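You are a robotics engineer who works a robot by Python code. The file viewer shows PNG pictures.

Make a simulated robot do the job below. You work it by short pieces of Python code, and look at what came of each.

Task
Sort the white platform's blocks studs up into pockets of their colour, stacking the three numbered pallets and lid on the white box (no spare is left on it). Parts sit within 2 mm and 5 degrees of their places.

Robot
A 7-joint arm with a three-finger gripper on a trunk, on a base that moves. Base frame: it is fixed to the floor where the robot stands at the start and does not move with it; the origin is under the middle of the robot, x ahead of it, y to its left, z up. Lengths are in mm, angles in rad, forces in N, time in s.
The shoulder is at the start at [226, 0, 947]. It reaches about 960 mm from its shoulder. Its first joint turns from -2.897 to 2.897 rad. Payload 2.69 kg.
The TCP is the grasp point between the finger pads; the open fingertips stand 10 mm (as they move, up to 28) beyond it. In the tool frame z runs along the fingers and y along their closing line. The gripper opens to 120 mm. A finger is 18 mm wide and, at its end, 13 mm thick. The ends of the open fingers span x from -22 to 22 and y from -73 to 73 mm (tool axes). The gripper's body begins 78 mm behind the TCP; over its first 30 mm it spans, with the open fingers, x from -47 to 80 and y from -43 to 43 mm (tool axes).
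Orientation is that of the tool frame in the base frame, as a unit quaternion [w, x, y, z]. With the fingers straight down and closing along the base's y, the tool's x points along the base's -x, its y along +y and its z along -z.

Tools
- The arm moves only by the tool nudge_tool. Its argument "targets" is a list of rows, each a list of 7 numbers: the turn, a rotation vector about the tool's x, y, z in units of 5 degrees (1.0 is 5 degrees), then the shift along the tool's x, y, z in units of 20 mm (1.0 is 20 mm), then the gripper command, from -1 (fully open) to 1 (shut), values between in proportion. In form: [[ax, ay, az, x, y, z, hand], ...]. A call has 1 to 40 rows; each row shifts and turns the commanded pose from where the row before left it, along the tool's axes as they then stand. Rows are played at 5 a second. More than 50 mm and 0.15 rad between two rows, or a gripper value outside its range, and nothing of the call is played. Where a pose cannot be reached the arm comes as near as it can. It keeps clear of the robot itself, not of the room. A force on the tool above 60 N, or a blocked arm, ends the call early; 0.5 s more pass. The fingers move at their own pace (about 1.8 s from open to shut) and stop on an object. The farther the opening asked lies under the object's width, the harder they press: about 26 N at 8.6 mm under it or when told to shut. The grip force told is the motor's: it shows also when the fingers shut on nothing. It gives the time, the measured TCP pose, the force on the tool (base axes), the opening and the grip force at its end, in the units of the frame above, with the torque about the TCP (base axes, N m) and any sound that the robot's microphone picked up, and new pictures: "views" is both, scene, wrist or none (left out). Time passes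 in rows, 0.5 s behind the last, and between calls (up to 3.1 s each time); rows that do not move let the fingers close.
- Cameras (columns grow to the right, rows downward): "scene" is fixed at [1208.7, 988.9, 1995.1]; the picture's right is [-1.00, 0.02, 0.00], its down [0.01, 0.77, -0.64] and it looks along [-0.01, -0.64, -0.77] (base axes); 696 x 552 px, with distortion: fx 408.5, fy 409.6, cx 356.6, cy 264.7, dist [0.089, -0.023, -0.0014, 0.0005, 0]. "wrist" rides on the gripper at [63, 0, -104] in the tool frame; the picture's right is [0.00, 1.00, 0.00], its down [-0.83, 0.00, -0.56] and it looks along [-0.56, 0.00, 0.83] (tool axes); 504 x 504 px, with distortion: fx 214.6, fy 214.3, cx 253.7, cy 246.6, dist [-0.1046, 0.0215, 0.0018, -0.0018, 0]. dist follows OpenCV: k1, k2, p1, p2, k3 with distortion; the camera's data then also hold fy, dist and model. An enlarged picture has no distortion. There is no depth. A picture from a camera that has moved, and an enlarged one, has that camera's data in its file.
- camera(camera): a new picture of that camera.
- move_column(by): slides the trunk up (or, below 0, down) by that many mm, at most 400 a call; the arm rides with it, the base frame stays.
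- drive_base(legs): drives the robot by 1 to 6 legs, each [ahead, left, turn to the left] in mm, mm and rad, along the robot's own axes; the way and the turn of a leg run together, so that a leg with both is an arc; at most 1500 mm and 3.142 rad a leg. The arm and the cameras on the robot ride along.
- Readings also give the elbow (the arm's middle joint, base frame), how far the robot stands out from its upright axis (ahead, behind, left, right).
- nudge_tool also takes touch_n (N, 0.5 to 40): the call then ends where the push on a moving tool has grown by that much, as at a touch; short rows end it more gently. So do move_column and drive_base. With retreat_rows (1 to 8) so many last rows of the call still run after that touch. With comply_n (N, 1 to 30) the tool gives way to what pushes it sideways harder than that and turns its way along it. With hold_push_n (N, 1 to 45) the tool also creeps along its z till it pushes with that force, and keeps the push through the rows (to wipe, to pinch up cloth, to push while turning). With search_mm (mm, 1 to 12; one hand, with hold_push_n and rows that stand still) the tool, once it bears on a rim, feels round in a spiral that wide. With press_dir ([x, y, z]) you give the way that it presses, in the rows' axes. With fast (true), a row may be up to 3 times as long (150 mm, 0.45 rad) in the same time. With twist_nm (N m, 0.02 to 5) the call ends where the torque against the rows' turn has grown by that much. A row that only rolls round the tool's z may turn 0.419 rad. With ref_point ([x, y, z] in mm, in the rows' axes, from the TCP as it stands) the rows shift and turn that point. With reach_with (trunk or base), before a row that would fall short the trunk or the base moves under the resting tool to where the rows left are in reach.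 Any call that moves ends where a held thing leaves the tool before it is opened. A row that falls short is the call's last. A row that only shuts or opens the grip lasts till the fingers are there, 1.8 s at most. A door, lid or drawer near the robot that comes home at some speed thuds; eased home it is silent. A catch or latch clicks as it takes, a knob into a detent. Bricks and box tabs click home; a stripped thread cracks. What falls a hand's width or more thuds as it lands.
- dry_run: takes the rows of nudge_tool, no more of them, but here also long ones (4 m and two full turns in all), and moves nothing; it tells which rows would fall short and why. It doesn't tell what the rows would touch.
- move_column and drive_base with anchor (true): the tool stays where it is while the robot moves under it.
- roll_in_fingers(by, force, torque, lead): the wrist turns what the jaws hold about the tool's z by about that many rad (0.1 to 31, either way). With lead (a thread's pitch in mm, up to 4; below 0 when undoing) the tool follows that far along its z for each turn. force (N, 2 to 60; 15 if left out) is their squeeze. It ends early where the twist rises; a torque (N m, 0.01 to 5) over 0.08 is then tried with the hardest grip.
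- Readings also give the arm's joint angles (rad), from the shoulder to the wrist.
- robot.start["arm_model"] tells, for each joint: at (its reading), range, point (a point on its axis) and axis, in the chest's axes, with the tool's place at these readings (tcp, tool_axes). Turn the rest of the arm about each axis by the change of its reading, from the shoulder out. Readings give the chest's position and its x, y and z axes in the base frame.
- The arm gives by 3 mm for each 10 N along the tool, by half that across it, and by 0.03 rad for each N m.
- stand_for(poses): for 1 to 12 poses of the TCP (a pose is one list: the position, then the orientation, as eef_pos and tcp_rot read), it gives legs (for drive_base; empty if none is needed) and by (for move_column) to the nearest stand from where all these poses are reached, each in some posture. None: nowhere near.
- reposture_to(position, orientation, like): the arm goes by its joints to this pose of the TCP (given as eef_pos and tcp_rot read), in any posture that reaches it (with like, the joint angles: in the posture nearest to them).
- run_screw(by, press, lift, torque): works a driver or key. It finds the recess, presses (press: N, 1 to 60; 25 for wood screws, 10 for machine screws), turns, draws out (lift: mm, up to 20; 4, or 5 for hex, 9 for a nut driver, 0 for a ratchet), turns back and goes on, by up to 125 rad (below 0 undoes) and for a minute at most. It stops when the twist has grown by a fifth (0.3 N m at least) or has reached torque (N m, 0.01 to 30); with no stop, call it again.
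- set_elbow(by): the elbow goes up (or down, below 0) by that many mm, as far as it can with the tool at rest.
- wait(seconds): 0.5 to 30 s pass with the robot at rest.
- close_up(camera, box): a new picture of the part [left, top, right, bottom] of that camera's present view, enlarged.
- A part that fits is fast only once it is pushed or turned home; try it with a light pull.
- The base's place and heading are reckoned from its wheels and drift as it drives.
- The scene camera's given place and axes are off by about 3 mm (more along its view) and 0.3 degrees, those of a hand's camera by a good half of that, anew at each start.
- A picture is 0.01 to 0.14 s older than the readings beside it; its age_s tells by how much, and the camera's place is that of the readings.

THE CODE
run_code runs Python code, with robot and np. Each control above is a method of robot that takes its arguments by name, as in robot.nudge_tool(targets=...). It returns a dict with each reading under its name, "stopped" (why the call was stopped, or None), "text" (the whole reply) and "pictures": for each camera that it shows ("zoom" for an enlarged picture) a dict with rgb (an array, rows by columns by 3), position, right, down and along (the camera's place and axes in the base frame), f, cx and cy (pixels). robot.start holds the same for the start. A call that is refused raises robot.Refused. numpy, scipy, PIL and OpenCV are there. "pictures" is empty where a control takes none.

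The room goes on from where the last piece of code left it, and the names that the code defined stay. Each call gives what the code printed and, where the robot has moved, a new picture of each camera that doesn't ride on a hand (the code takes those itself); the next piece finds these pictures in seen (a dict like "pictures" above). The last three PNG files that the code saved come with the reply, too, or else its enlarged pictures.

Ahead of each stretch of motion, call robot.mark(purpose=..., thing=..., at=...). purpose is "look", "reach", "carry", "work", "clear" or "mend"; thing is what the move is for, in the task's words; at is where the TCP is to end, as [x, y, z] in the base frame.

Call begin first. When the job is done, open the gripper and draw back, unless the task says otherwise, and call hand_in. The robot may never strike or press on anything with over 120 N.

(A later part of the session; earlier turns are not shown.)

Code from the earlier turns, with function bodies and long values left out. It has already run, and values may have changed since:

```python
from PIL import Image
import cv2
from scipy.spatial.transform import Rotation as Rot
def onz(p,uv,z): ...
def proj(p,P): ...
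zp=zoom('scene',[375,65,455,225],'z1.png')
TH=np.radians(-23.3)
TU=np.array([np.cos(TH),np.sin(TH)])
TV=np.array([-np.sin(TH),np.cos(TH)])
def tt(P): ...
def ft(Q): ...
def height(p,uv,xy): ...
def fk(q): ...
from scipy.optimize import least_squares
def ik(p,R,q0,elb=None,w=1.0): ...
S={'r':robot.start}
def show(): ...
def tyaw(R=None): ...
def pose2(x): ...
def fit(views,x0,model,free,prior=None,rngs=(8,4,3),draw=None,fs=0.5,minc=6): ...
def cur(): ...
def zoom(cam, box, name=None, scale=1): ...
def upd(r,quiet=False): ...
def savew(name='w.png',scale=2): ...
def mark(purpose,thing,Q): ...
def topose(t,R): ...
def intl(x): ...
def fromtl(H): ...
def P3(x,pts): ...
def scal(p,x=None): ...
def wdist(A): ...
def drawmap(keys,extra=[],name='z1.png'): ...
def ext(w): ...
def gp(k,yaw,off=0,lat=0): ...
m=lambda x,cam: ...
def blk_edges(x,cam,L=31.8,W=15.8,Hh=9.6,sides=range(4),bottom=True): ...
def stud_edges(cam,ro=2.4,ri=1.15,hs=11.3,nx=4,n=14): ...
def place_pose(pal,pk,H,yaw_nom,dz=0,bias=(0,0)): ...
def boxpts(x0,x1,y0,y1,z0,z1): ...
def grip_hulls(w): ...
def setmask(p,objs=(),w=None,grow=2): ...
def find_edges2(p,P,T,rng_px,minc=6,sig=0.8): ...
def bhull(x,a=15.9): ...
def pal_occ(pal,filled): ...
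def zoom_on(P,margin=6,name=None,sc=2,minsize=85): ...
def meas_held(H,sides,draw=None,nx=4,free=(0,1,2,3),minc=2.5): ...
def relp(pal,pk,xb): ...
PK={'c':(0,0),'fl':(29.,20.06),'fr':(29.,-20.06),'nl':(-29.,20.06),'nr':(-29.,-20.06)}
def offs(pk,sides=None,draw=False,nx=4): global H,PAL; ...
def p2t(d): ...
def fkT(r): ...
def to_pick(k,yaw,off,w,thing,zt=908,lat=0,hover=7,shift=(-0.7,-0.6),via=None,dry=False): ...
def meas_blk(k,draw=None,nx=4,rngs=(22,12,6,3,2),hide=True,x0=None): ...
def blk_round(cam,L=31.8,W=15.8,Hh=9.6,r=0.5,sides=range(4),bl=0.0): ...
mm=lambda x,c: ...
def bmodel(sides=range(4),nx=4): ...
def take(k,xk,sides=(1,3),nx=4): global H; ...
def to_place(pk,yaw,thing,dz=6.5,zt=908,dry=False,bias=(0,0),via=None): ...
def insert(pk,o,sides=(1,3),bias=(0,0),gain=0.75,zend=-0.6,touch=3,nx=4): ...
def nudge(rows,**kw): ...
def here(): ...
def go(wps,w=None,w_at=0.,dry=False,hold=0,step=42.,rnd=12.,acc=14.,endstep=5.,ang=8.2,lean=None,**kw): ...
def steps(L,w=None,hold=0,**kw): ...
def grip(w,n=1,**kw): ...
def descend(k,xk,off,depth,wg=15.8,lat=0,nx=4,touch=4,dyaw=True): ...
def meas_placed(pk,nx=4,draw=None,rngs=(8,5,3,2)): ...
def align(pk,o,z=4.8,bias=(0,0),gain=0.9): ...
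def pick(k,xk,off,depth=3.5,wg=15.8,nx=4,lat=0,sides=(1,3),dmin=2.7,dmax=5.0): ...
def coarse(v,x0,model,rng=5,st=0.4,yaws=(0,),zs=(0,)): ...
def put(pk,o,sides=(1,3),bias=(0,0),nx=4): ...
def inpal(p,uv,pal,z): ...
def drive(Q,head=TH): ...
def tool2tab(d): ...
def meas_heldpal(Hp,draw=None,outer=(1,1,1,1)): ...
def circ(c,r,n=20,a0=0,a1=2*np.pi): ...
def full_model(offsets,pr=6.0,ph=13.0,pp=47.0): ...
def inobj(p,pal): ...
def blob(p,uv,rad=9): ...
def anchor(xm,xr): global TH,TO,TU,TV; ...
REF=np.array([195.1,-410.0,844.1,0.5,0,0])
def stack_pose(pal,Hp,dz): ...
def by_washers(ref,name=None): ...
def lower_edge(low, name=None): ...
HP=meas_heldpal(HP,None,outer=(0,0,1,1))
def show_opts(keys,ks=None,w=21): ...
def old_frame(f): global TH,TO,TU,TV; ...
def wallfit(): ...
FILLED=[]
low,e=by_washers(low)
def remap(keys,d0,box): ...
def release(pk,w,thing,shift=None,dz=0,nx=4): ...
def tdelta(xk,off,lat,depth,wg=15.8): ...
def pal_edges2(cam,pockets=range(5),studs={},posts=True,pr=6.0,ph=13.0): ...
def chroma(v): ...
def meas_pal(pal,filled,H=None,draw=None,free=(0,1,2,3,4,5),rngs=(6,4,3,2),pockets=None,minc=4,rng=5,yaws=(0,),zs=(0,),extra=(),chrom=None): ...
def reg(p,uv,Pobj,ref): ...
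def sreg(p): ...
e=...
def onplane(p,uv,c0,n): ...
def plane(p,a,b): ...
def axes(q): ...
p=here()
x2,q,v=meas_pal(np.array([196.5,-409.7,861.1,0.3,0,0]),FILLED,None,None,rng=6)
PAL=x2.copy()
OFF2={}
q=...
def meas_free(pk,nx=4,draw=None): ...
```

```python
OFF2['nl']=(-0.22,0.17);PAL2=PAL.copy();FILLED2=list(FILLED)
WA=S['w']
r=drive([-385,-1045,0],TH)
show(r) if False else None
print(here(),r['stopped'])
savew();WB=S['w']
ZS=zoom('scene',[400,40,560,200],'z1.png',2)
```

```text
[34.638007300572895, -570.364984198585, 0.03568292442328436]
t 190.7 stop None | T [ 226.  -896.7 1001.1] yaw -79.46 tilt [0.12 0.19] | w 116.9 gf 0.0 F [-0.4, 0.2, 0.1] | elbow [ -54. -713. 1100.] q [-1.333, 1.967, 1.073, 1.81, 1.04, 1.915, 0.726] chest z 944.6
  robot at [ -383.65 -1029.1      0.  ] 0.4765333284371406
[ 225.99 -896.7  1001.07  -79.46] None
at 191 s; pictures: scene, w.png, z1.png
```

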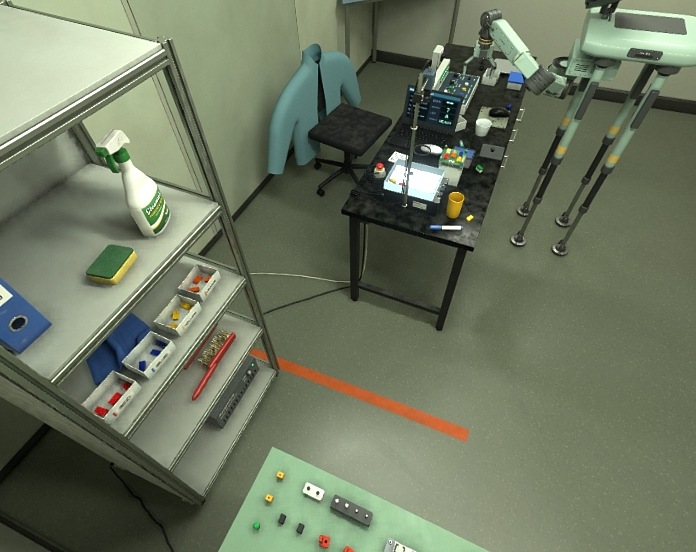

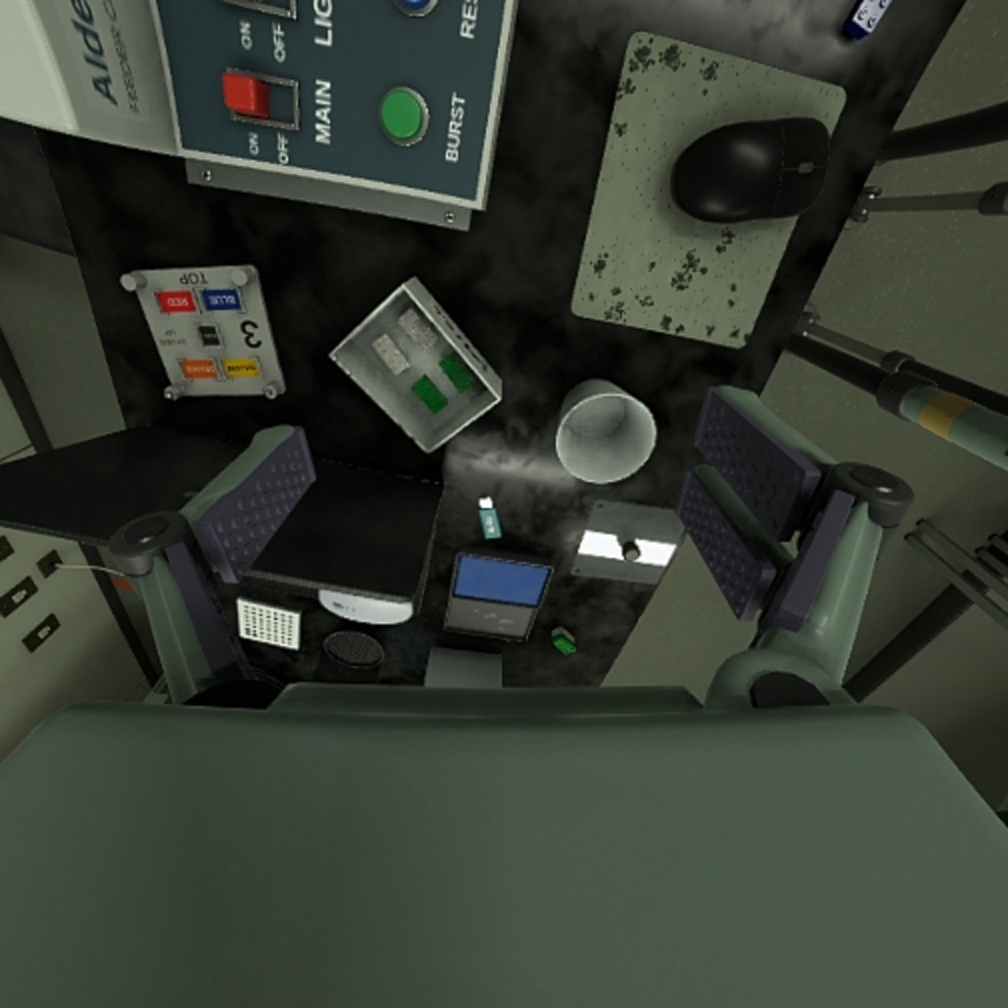

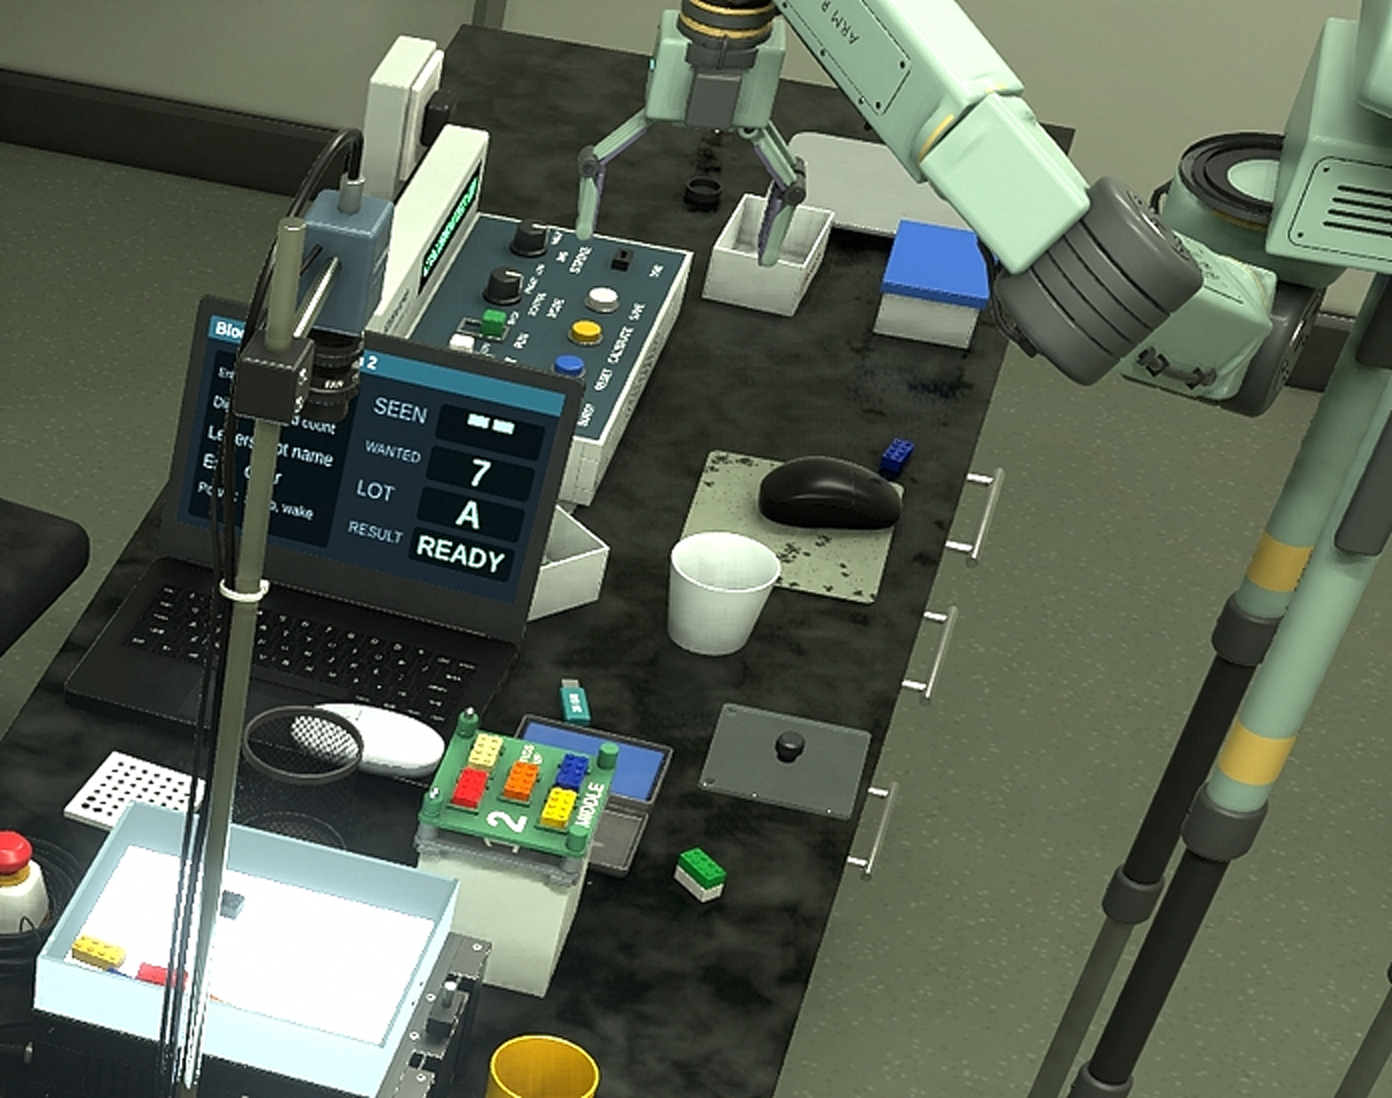

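```python
CHROMA=False;POCK=range(1,5)
uv=np.array([(172,396),(271,392),(128,281),(239,277)])/2
Pobj=np.array([(47,-47,19.5),(47,47,19.5),(-47,-47,13),(-47,47,13)],float)
s=least_squares(lambda y:(proj(WB,P3(np.r_[y[0],y[1],744.,y[2],0,0],Pobj))-uv).ravel(),[470,-845,100.]);print(s.x,s.fun)
x3,q,v=meas_pal(np.r_[s.x[:2],744,s.x[2],0,0],[],None,'z1.png',rng=4,yaws=(-2,-1,0,1,2));print(x3,q)
Q1=zoom('wrist',[0,0,150,150],'z2.png',2)
Q2=zoom('wrist',[0,130,240,370],'z3.png',2)
```

```text
[ 468.94 -833.41  101.11] [-0.72  0.17 -0.89  0.14  1.1   0.96  0.38 -1.25]
[ 471.45 -832.23  744.44   99.73    0.11   -0.08] (231, 0.08, 1.0)
at 191 s; pictures: z1.png, z2.png, z3.png
```

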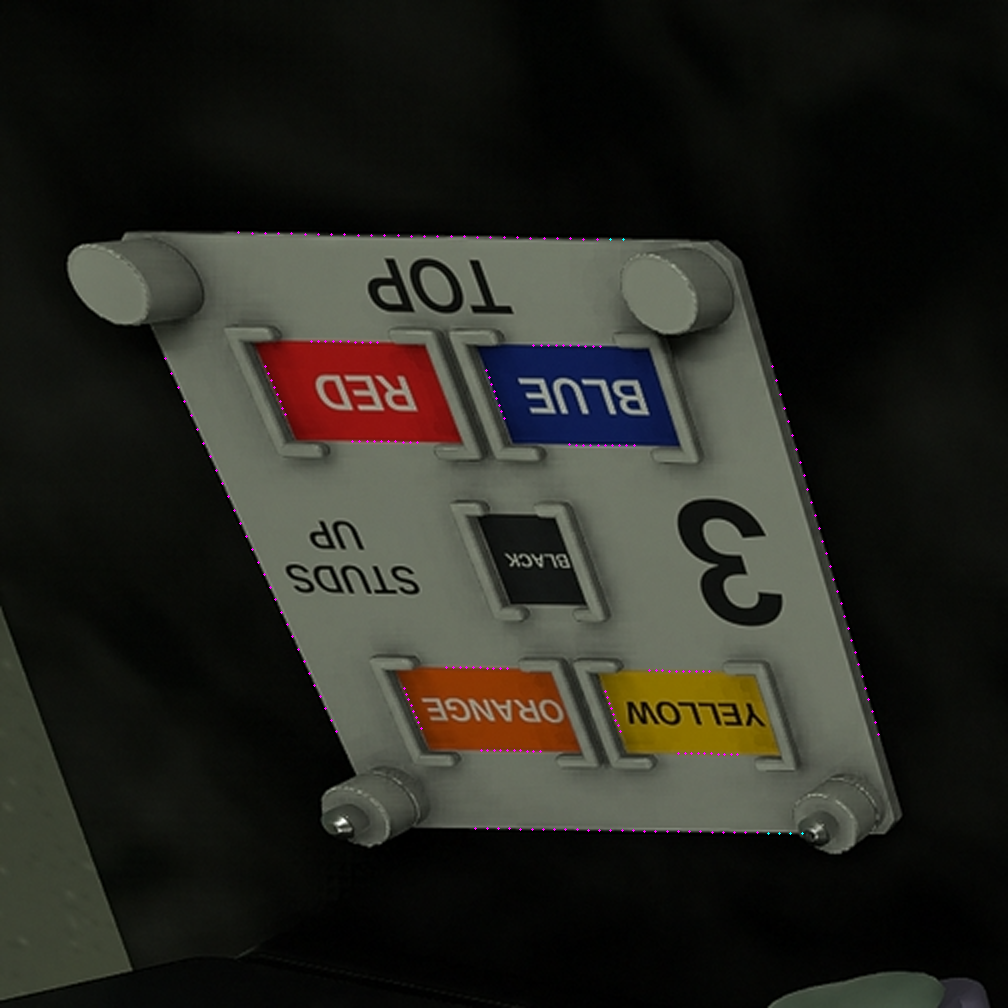

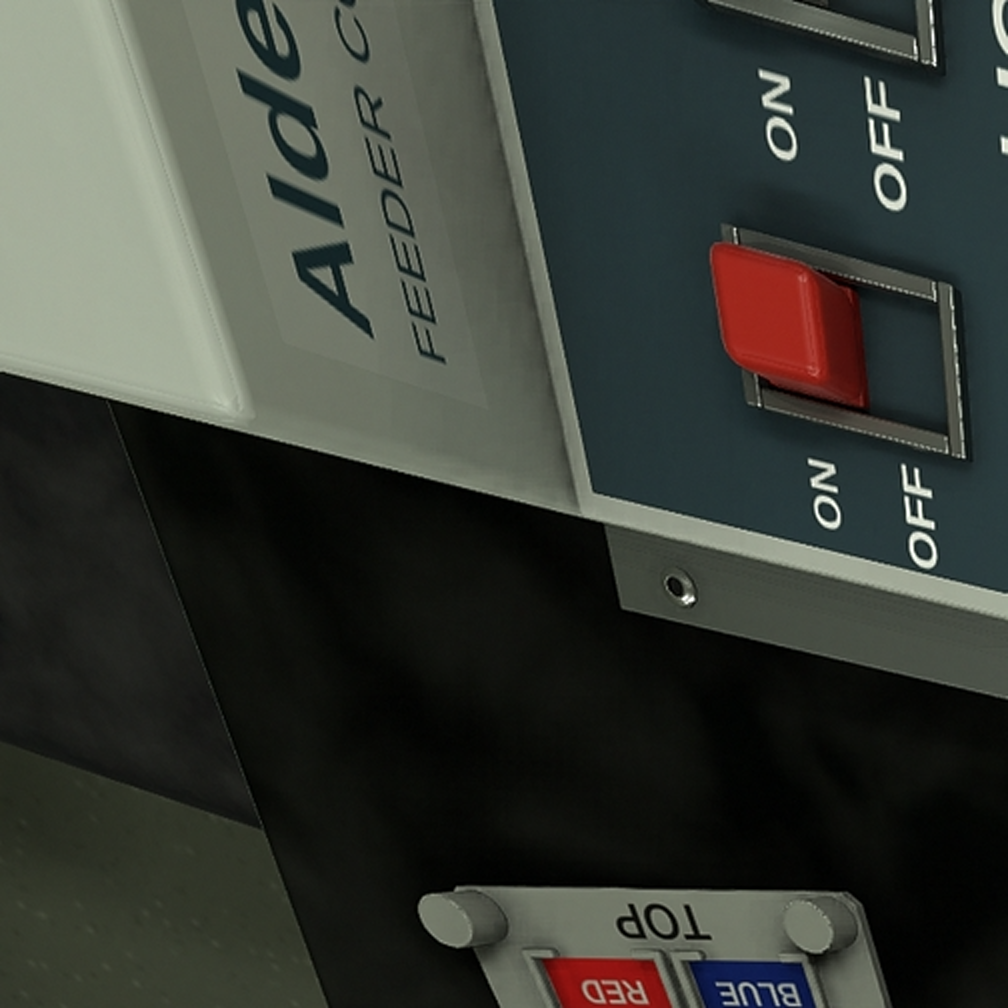

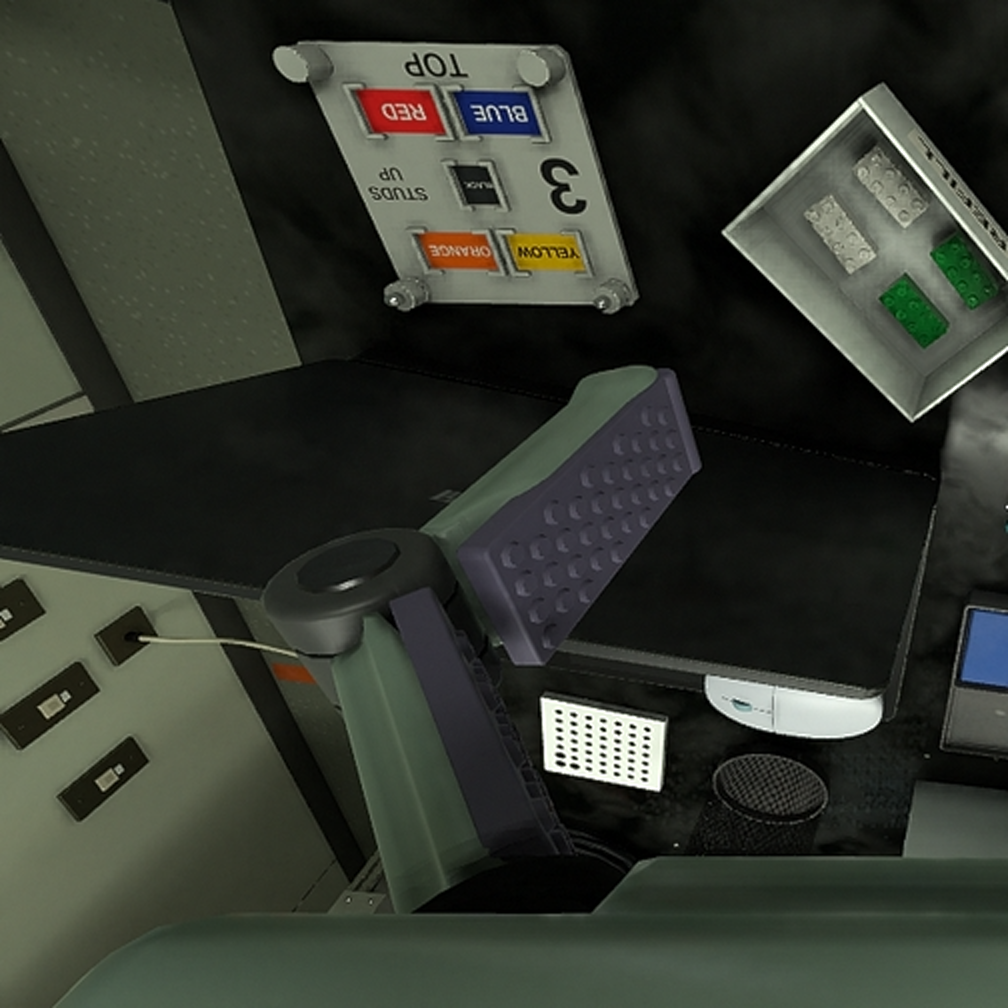

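```python
anchor(x3,[471.3,-845.7,744.4,99.8]);x3=np.array([471.3,-845.7,744.3,99.8,0,0]);print(here(),tt(S['r']['robot x, y, heading'][:2]+[0]))
for uv in [(0,546),(260,592),(560,640),(880,690)]: print('screen top-back',tt(onz(Q2,np.array(uv)/2,940.)))
for uv in [(350,360),(700,428),(935,476)]: print('hinge back',tt(onz(Q2,np.array(uv)/2,755.)))
print('flange',[tt(onz(WB,np.array(uv)/2,742.)) for uv in [(190,183),(469,230)]])
print('panel',[tt(onz(WB,np.array(uv)/2,790.)) for uv in [(181,155),(484,210)]])
b=onz(Q1,np.array((585,512))/2,790.);print('display foot',tt(b),'top',tt(height(Q1,np.array((240,418))/2,b)))
print('refill',[tt(onz(WB,np.array(uv)/2,783.)) for uv in [(329,355),(413,277),(502,398),(429,452)]])
print('cup',tt(onz(WB,np.array((606,437))/2,795.)),'usb',tt(onz(WB,np.array((489,522))/2,746.)),old_frame(lambda:tt(onz(scal(zp),np.array((1017,538))/2,746.))))
print('table back edge',[tt(onz(Q2,np.array(uv)/2,740.)) for uv in [(172,0),(300,364)]])
ZSr=sreg(ZS)
for uv,nm in [((487,131),'display top front far'),((447,125),'display top back far'),((390,302),'display top front near?')]:
    print(nm,[tt(onz(ZSr,np.array(uv)/2,z)).round(0) for z in (850,870,890)])
```

```text
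[ 225.93 -910.48 1001.07  -79.39] [ -383.54 -1043.67     0.  ]
screen top-back [ 489.79 -792.57  940.  ]
screen top-back [ 427.12 -788.12  940.  ]
screen top-back [ 347.72 -784.65  940.  ]
screen top-back [ 254.79 -781.13  940.  ]
hinge back [ 543.4  -752.19  755.  ]
hinge back [ 379.1  -745.33  755.  ]
hinge back [ 258.49 -738.83  755.  ]
flange [array([ 471.63, -959.59,  742.  ]), array([ 262.67, -958.59,  742.  ])]
panel [array([ 443.63, -976.07,  790.  ]), array([ 251.31, -973.62,  790.  ])]
display foot [ 444.77 -976.32  790.  ] top [ 444.75 -977.15  862.37]
refill [array([ 353.2 , -857.98,  783.  ]), array([ 293.64, -924.09,  783.  ]), array([ 216.9 , -846.89,  783.  ]), array([ 269.6 , -787.34,  783.  ])]
cup [ 129.16 -834.94  795.  ] usb [ 203.69 -693.67  746.  ] [ 203.27 -689.71  746.  ]
table back edge [array([ 578.23, -895.34,  740.  ]), array([ 582.25, -735.67,  740.  ])]
display top front far [array([  451., -1332.,   850.]), array([  443., -1288.,   870.]), array([  435., -1244.,   890.])]
display top back far [array([  485., -1330.,   850.]), array([  477., -1286.,   870.]), array([  469., -1242.,   890.])]
display top front near? [array([  449., -1014.,   850.]), array([ 441., -975.,  870.]), array([ 434., -936.,  890.])]
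at 191 s; pictures: none, as the robot has not moved
```

```python
DG=21.
g3=tt(P3(x3,[(-DG,0,0)])[0]);print(g3)
mark('reach','pallet 3',[g3[0],g3[1],756])
r=go([[g3[0]-4,g3[1]-3,880,-80.2],[g3[0],g3[1],800,-80.2]],rnd=22,acc=12,endstep=5)
x3,q,v=meas_pal(x3,[],None,'z1.png',rng=5,yaws=(-1,0,1));print(x3,q,intl(x3))
savew()
ZS=zoom('scene',[400,40,520,160],'z2.png',2)
```

```text
[ 474.87 -866.39  744.3 ]
t 193.6 stop None | T [ 475.9 -866.2  799. ] yaw -79.84 tilt [0.09 0.17] | w 116.9 gf 0.1 F [-0.6, 0.5, 0.2] | elbow [ 121. -813.  994.] q [-0.77, 1.71, 1.543, 1.018, 1.47, 1.669, 1.154] chest z 944.6
  measured - commanded [ 0.99  0.23 -1.  ] [ 0.17 -0.09  0.36]
[ 471.47 -845.13  744.61   99.87    0.05   -0.12] (234, 0.14, 1.0) (array([-21.3 ,   0.66,  54.46]), array([[-1.  , -0.01, -0.  ],
       [-0.01,  1.  ,  0.  ],
       [ 0.  ,  0.  , -1.  ]]))
at 194 s; pictures: scene, z1.png, w.png, z2.png
```

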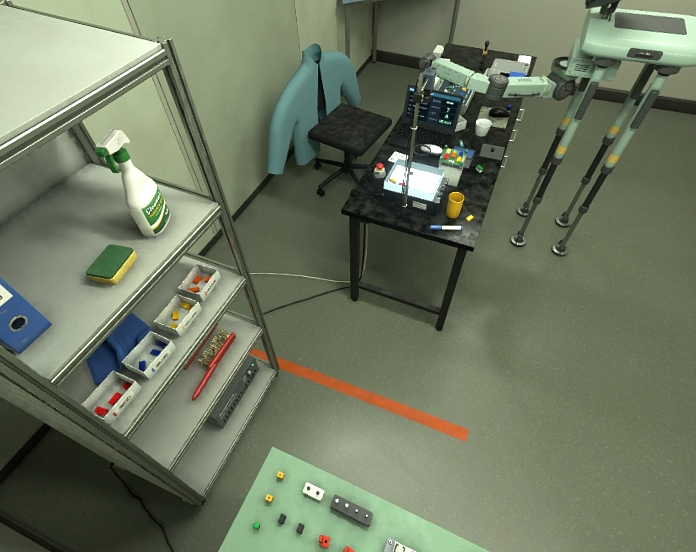

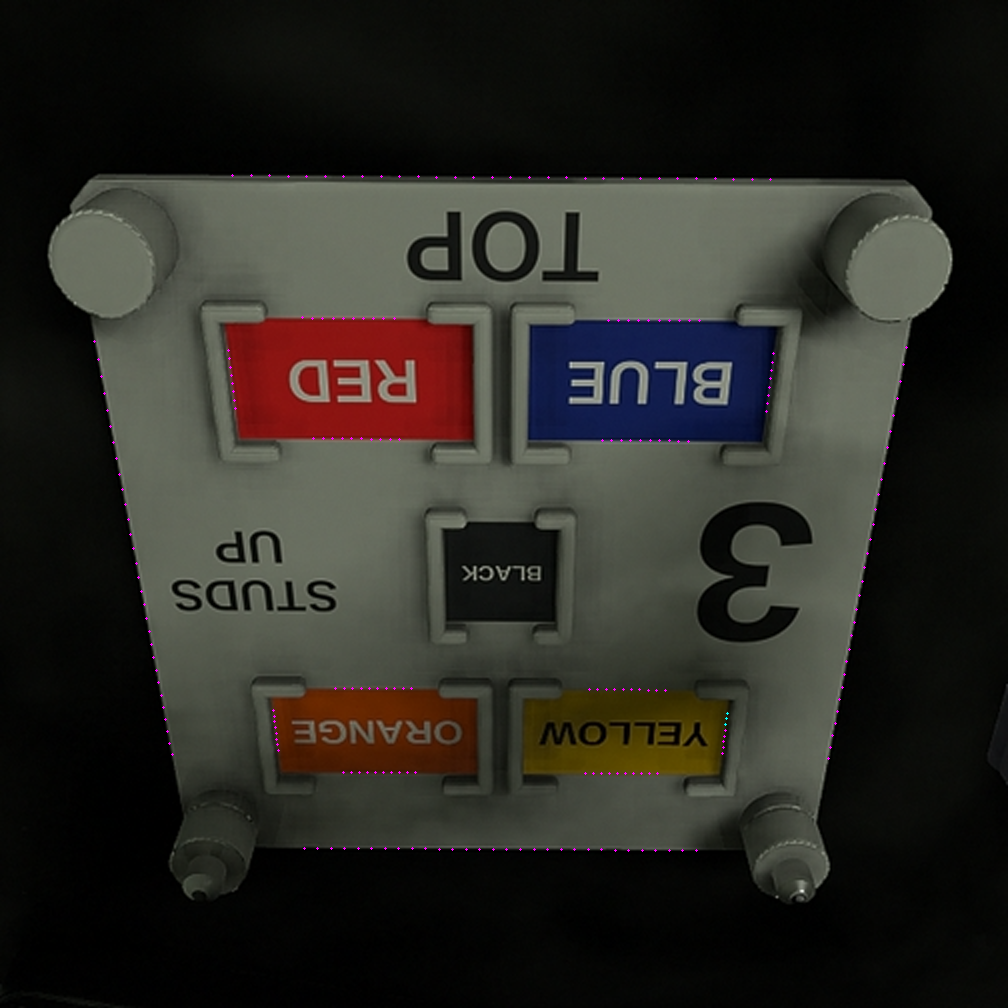

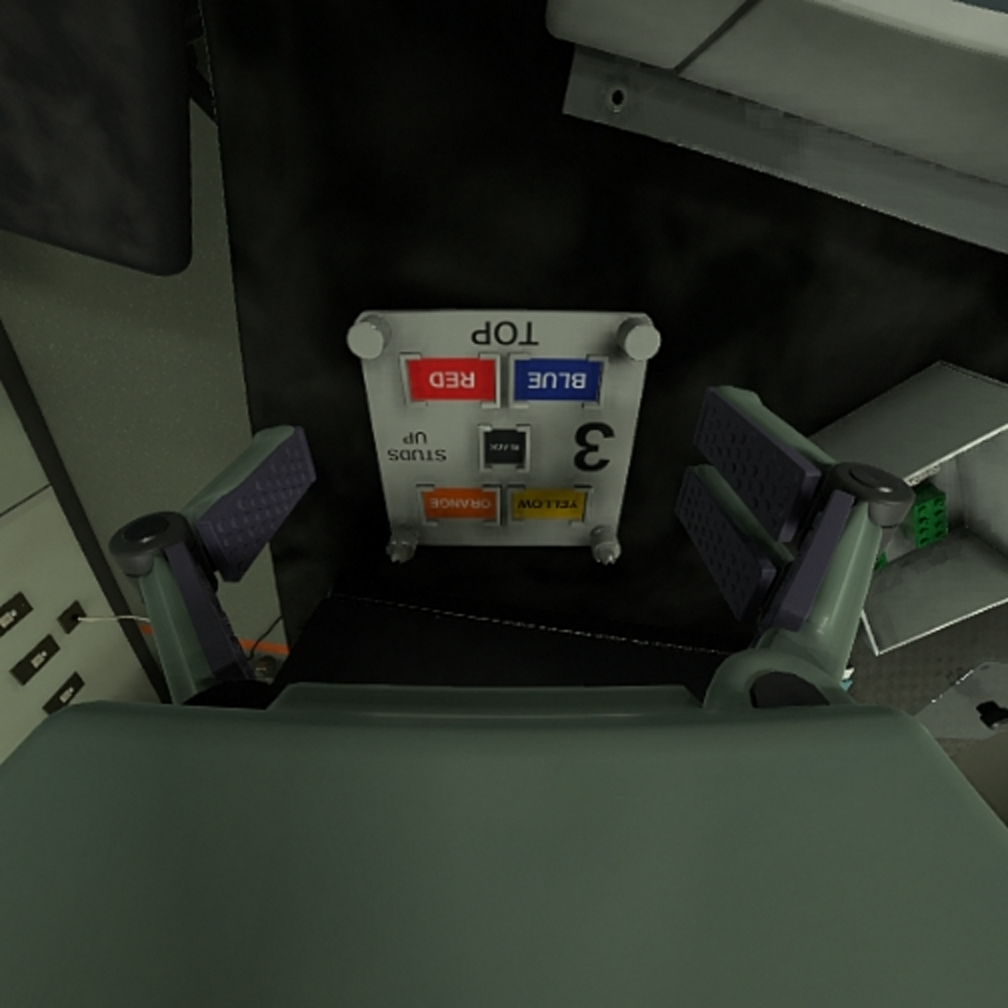

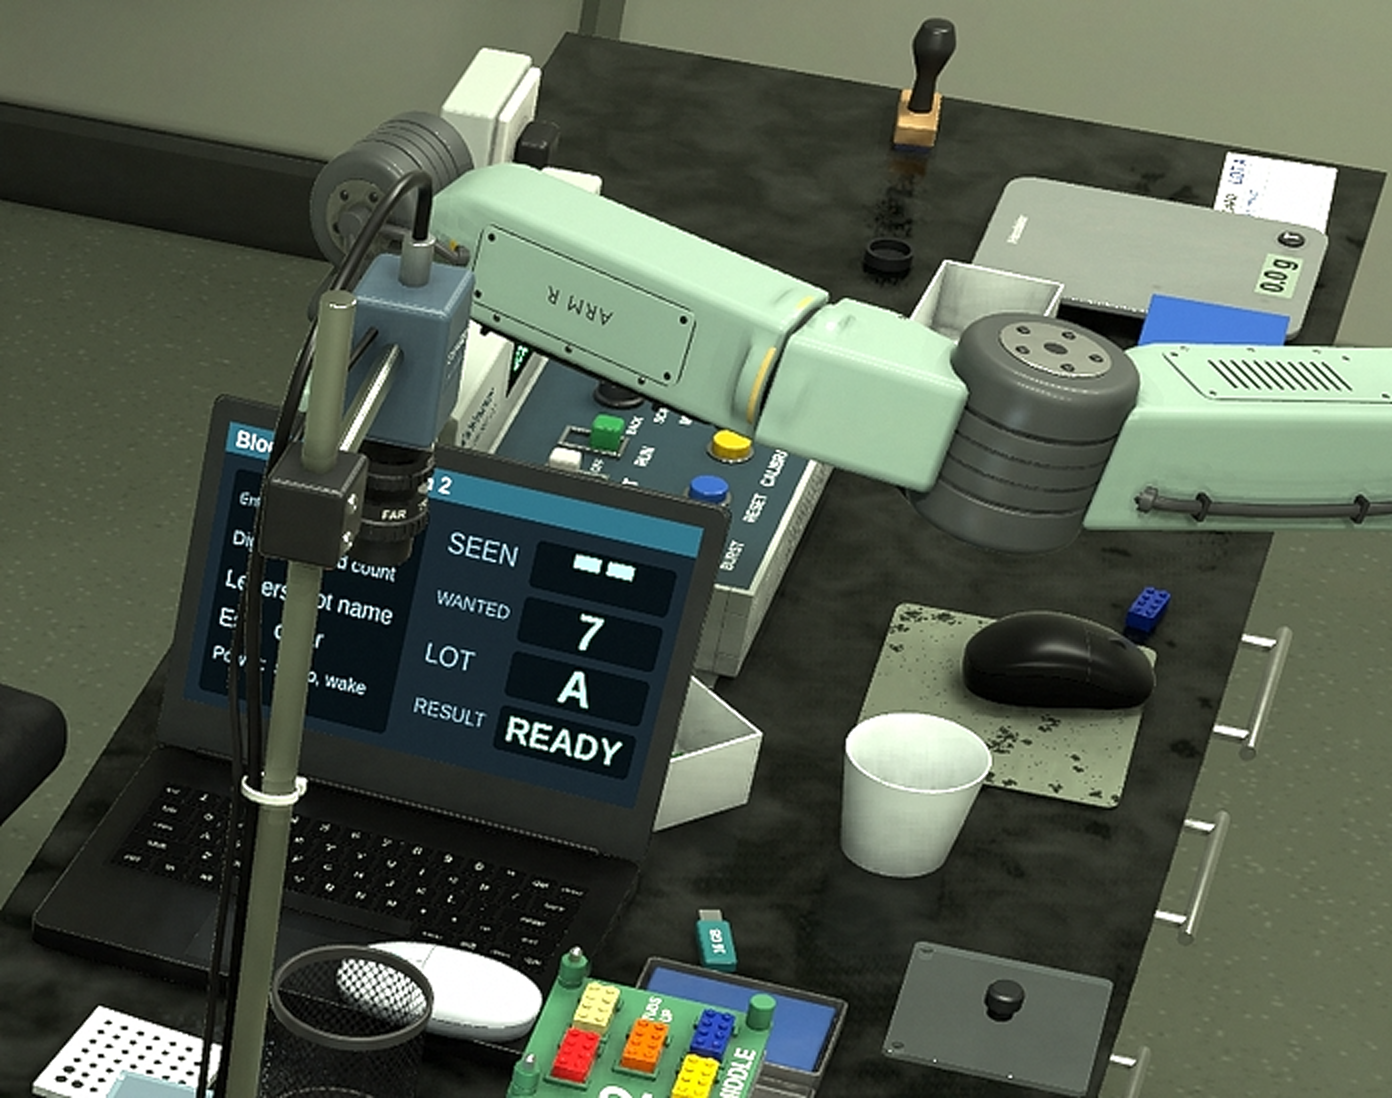

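```python
r=S['r'];q=np.array(r['joint angles']);ch=np.array(r['chest position']);CA=np.array(r['chest axes']).T
def armpts(q): return tt(fk(q)[2]@CA.T+ch)
SCR=np.array([[254,-781+s*0,941] for s in (0,)]+[[u,-781-(u-254)*0.06,941] for u in np.arange(260,548,6)],float)
def segd(P,a,b):
    t=np.clip((P-a)@(b-a)/((b-a)@(b-a)),0,1);D=P-(a+t[:,None]*(b-a));i=np.argmin(np.linalg.norm(D,axis=1));return round(float(np.linalg.norm(D[i])),1),P[i].round(0),D[i].round(0)
A=armpts(q);print(A.round(0),segd(SCR,A[4],A[5]),segd(SCR,A[3],A[4]))
p,R=cur();pt=p+[0,0,-42.5]
for elb in (960,975,994,1030,1060):
    q2,e=ik(CA.T@(pt-ch),CA.T@R,q,elb-ch[2],0.1);A=armpts(q2);print(elb,q2.round(2),A[3].round(0),A[4].round(0),segd(SCR,A[4],A[5]),segd(SCR,A[3],A[4]))
ZSr=sreg(ZS);A=armpts(q);im=cv2.resize(ZS['rgb'],None,fx=2,fy=2,interpolation=cv2.INTER_CUBIC)
ax=(A[5]-A[4]);ax/=np.linalg.norm(ax);lf=np.cross([0,0,1],ax);lf/=np.linalg.norm(lf);up=np.cross(ax,lf)
for f in (0.1,0.5,0.8):
    c=A[4]+f*(A[5]-A[4]);uv=proj(ZSr,ft(np.array([c+a*35*lf+b*35*up for a,b in((1,1),(1,-1),(-1,-1),(-1,1))])))*2
    cv2.polylines(im,[np.round(uv).astype(np.int32)],True,(255,0,255),1)
uv=proj(ZSr,ft(SCR))*2
for a in uv: cv2.circle(im,tuple(np.round(a).astype(int)),2,(255,255,0),-1)
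Image.fromarray(im).save('z2.png')
```

```text
[[ -157. -1041.  1045.]
 [ -157. -1041.   945.]
 [  -82.  -966.   960.]
 [  120.  -815.   996.]
 [  240.  -808.  1010.]
 [  476.  -867.  1034.]
 [  476.  -866.   964.]] (75.8, array([ 254., -781.,  941.]), array([ 14.,  27., -69.])) (75.8, array([ 254., -781.,  941.]), array([ 14.,  27., -69.]))
960 [-0.78  1.61  1.49  1.05  1.59  1.66  1.14] [ 120. -810.  960.] [ 240. -805.  970.] (39.7, array([ 254., -781.,  941.]), array([  9.,  25., -29.])) (40.0, array([ 254., -781.,  941.]), array([ 14.,  24., -29.]))
975 [-0.78  1.66  1.57  1.05  1.5   1.61  1.14] [ 119. -810.  975.] [ 239. -805.  982.] (49.5, array([ 254., -781.,  941.]), array([  8.,  26., -41.])) (49.9, array([ 254., -781.,  941.]), array([ 15.,  24., -41.]))
994 [-0.78  1.72  1.69  1.05  1.39  1.55  1.15] [ 118. -812.  994.] [ 239. -807.  998.] (63.5, array([ 254., -781.,  941.]), array([  6.,  28., -57.])) (64.3, array([ 254., -781.,  941.]), array([ 15.,  26., -57.]))
1030 [-0.75  1.84  1.91  1.05  1.17  1.43  1.18] [ 119. -824. 1030.] [ 239. -816. 1027.] (87.0, array([ 404., -790.,  941.]), array([  4.,  61., -62.])) (94.4, array([ 254., -781.,  941.]), array([ 15.,  35., -86.]))
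1060 [-0.7   1.95  2.13  1.05  0.95  1.32  1.24] [ 122. -842. 1060.] [ 241. -831. 1052.] (88.6, array([ 482., -795.,  941.]), array([  6.,  72., -51.])) (122.3, array([ 254., -781.,  941.]), array([  13.,   50., -111.]))
at 194 s; pictures: z2.png
```

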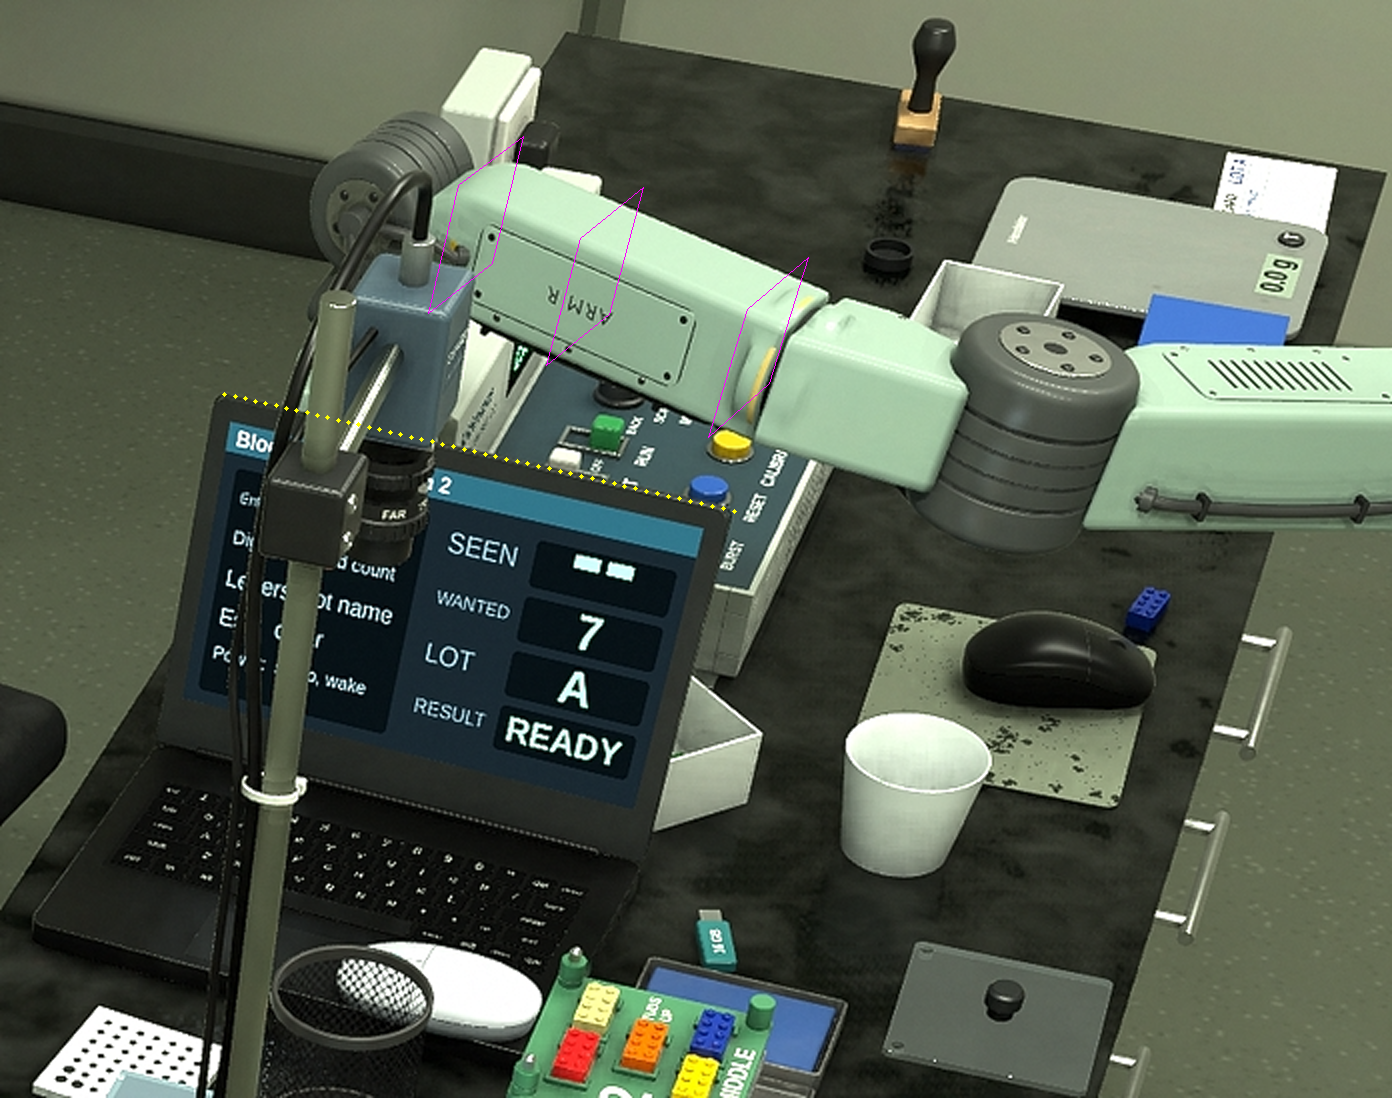

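```python
r=robot.set_elbow(by=55);upd(r);S['cmd']=cur();print(r['stopped'],here(),tt(r['elbow']),r['joint angles'])
x3,q,v=meas_pal(x3,[],None,None,rng=4,yaws=(0,));print(x3,q,intl(x3)[0])
print([ (w,round(float(ext(w)),2)) for w in (120,117,112,108,104)])
print(HP)
```

```text
t 194.7 stop None | T [ 476.3 -866.   799.5] yaw -80.43 tilt [0.18 0.19] | w 116.9 gf 0.0 F [0.8, 0.2, -0.8] | elbow [ 115. -829. 1047.] q [-0.745, 1.888, 1.869, 1.018, 1.148, 1.497, 1.208] chest z 944.5
None [ 476.25 -866.05  799.52  -80.43] [ 114.79 -828.68 1047.  ] [-0.745, 1.888, 1.869, 1.018, 1.148, 1.497, 1.208]
[ 471.97 -845.14  744.56   99.77    0.06   -0.11] (237, 0.16, 1.0) [-21.11   0.87  55.04]
[(120, 10.0), (117, 11.53), (112, 13.85), (108, 15.52), (104, 17.04)]
(array([-0.22, -0.2 , 11.37]), array([[ 0.  , -1.  , -0.01],
       [-1.  , -0.  ,  0.01],
       [-0.01,  0.01, -1.  ]]))
at 195 s; pictures: scene, 573_zoom.png
```

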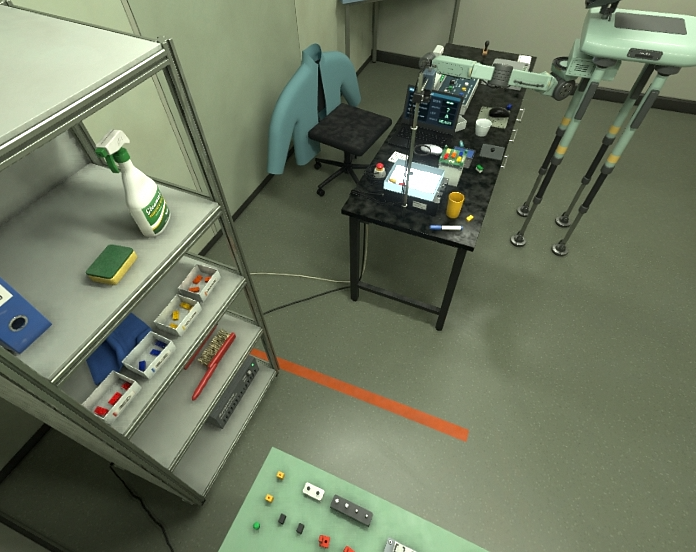

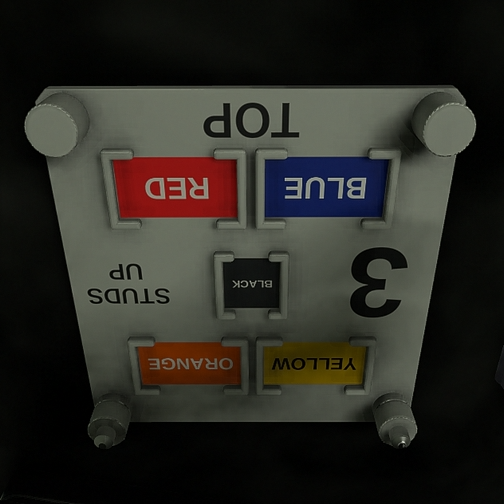

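```python
t,Rr=intl(x3);p,R=cur();d=R@(t-np.array([-DG,0,12.2]));d=np.r_[d[:2]@TU,d[:2]@TV,d[2]];dy=x3[3]-180-tyaw();print(d,dy)
L=[[d[0]*.6,d[1]*.6,-5,dy],[d[0]*.4,d[1]*.4,-5,0]]+[[0,0,(d[2]+10)/7,0]]*7
r=steps(L,touch_n=8)
x3,q,v=meas_pal(x3,[],None,'z1.png',rng=3);print(x3,q,intl(x3)[0],tyaw())
savew()
```

```text
[ -0.81   0.15 -42.85] 0.19832050285629066
t 196.8 stop None | T [ 473.6 -867.1  757.3] yaw -79.95 tilt [0.08 0.26] | w 116.9 gf 0.1 F [0.1, 0.4, 0.3] | elbow [ 119. -824. 1026.] q [-0.756, 1.836, 1.892, 1.054, 1.182, 1.436, 1.178] chest z 944.5
  measured - commanded [-1.84 -1.2   0.67] [0.06 0.09 0.29]
[ 470.54 -846.27  744.13   99.75    0.17   -0.14] (235, 0.15, 1.0) [-20.97  -0.61  13.32] -79.94591427317161
at 197 s; pictures: scene, z1.png, w.png
```

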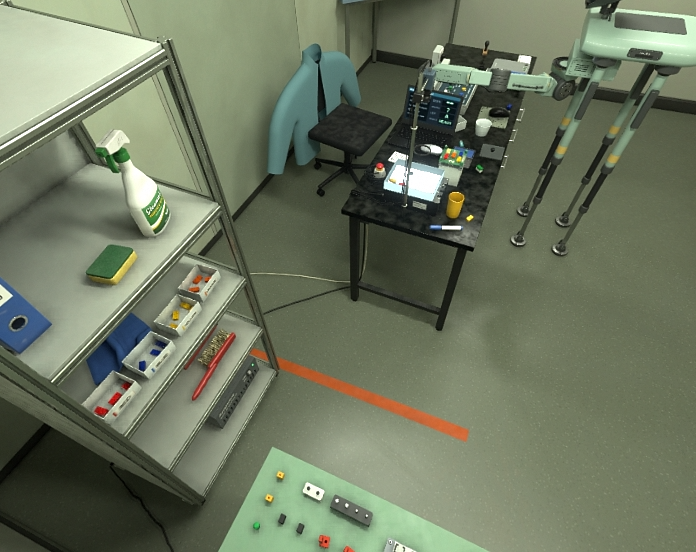

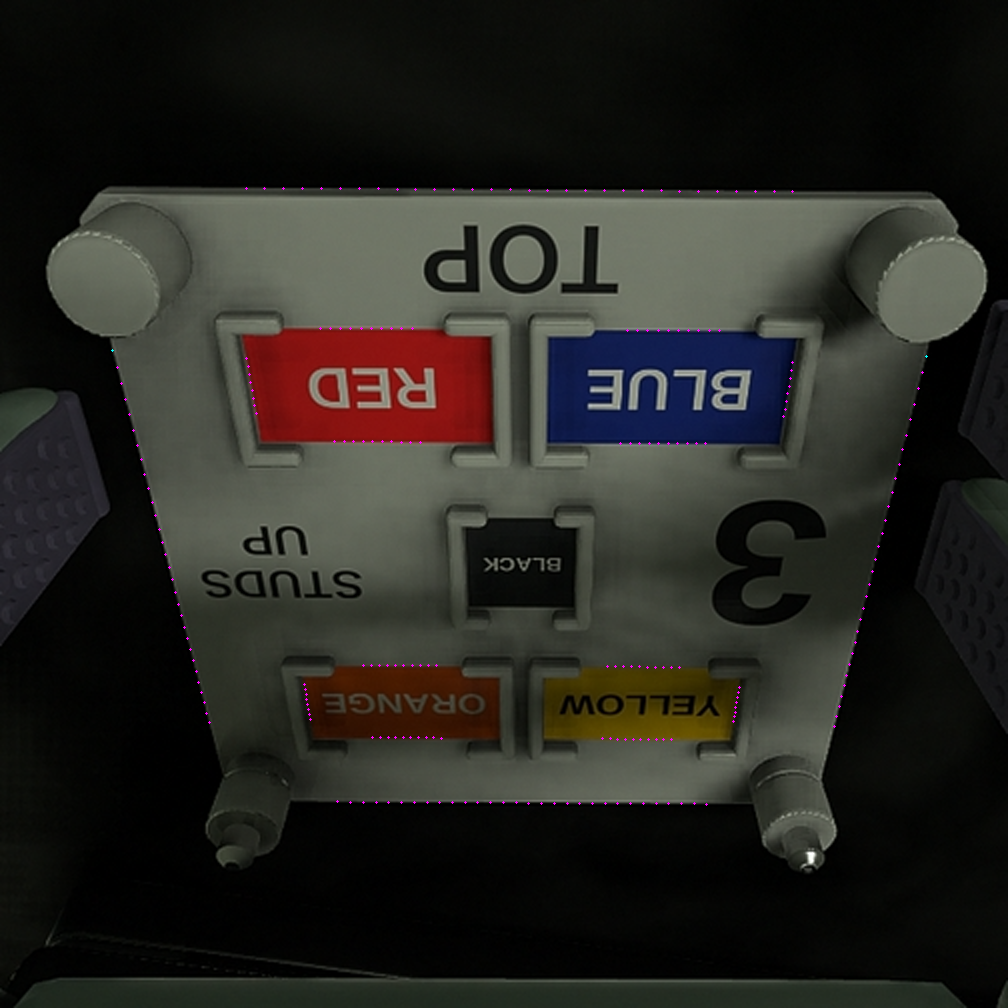

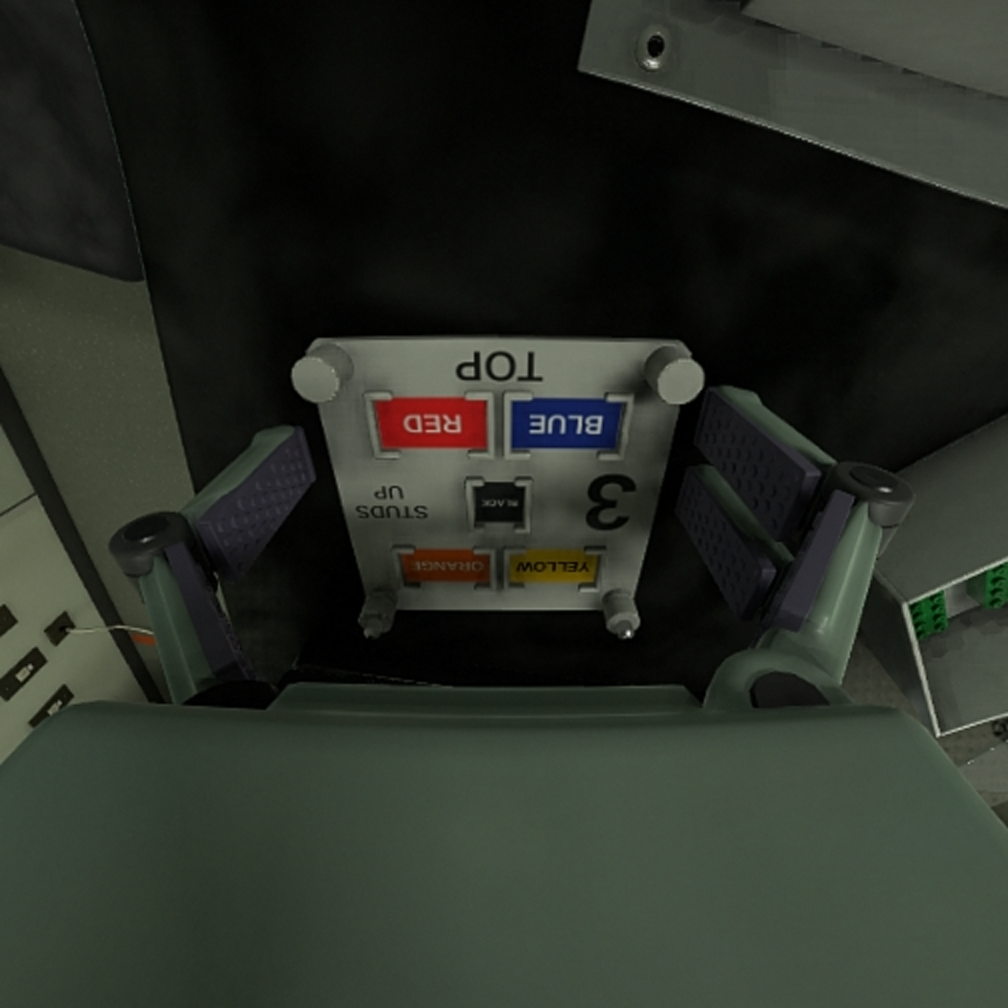

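```python
r=steps([[0.4,0.07,-1.4,0],[0,0,0,0,100]],hold=1)
def meas_heldpal(Hp,draw=None,rngs=(8,5,3,2)):
    x0=fromtl(Hp);v=zoom_on(P3(x0,boxpts(-54,54,-54,54,0,0)),10);setmask(v,pal_occ(x0,[]),grow=1)
    x,q=fit([v],list(x0),lambda x,c:pal_edges2(c,POCK,{},False),[0,1,2,3,4,5],rngs=rngs,draw=draw,minc=5)
    Hn=intl(x[:6]);print('  held pallet',Hn[0],'normal in tool',np.degrees(Hn[1][:2,2]),'yaw %.2f'%np.degrees(np.arctan2(Hn[1][1,0],Hn[1][0,0])),q);return Hn
t,Rr=intl(x3);t[1]=-0.15
HP=meas_heldpal((t,Rr),'z1.png')
```

```text
t 197.9 stop None | T [ 473.4 -867.2  761.5] yaw -79.88 tilt [0.08 0.09] | w 101.1 gf 3.6 F [-1.7, 1.2, 7.3] | elbow [ 118. -821. 1029.] q [-0.756, 1.84, 1.89, 1.051, 1.178, 1.442, 1.182] chest z 944.8
  measured - commanded [-1.9  -1.04  6.03] [-0.12  0.07  0.27]
  held pallet [-21.01  -1.34  17.01] normal in tool [-0.08  0.12] yaw -179.70 (203, 0.17, 1.0)
at 198 s; pictures: scene, z1.png
```

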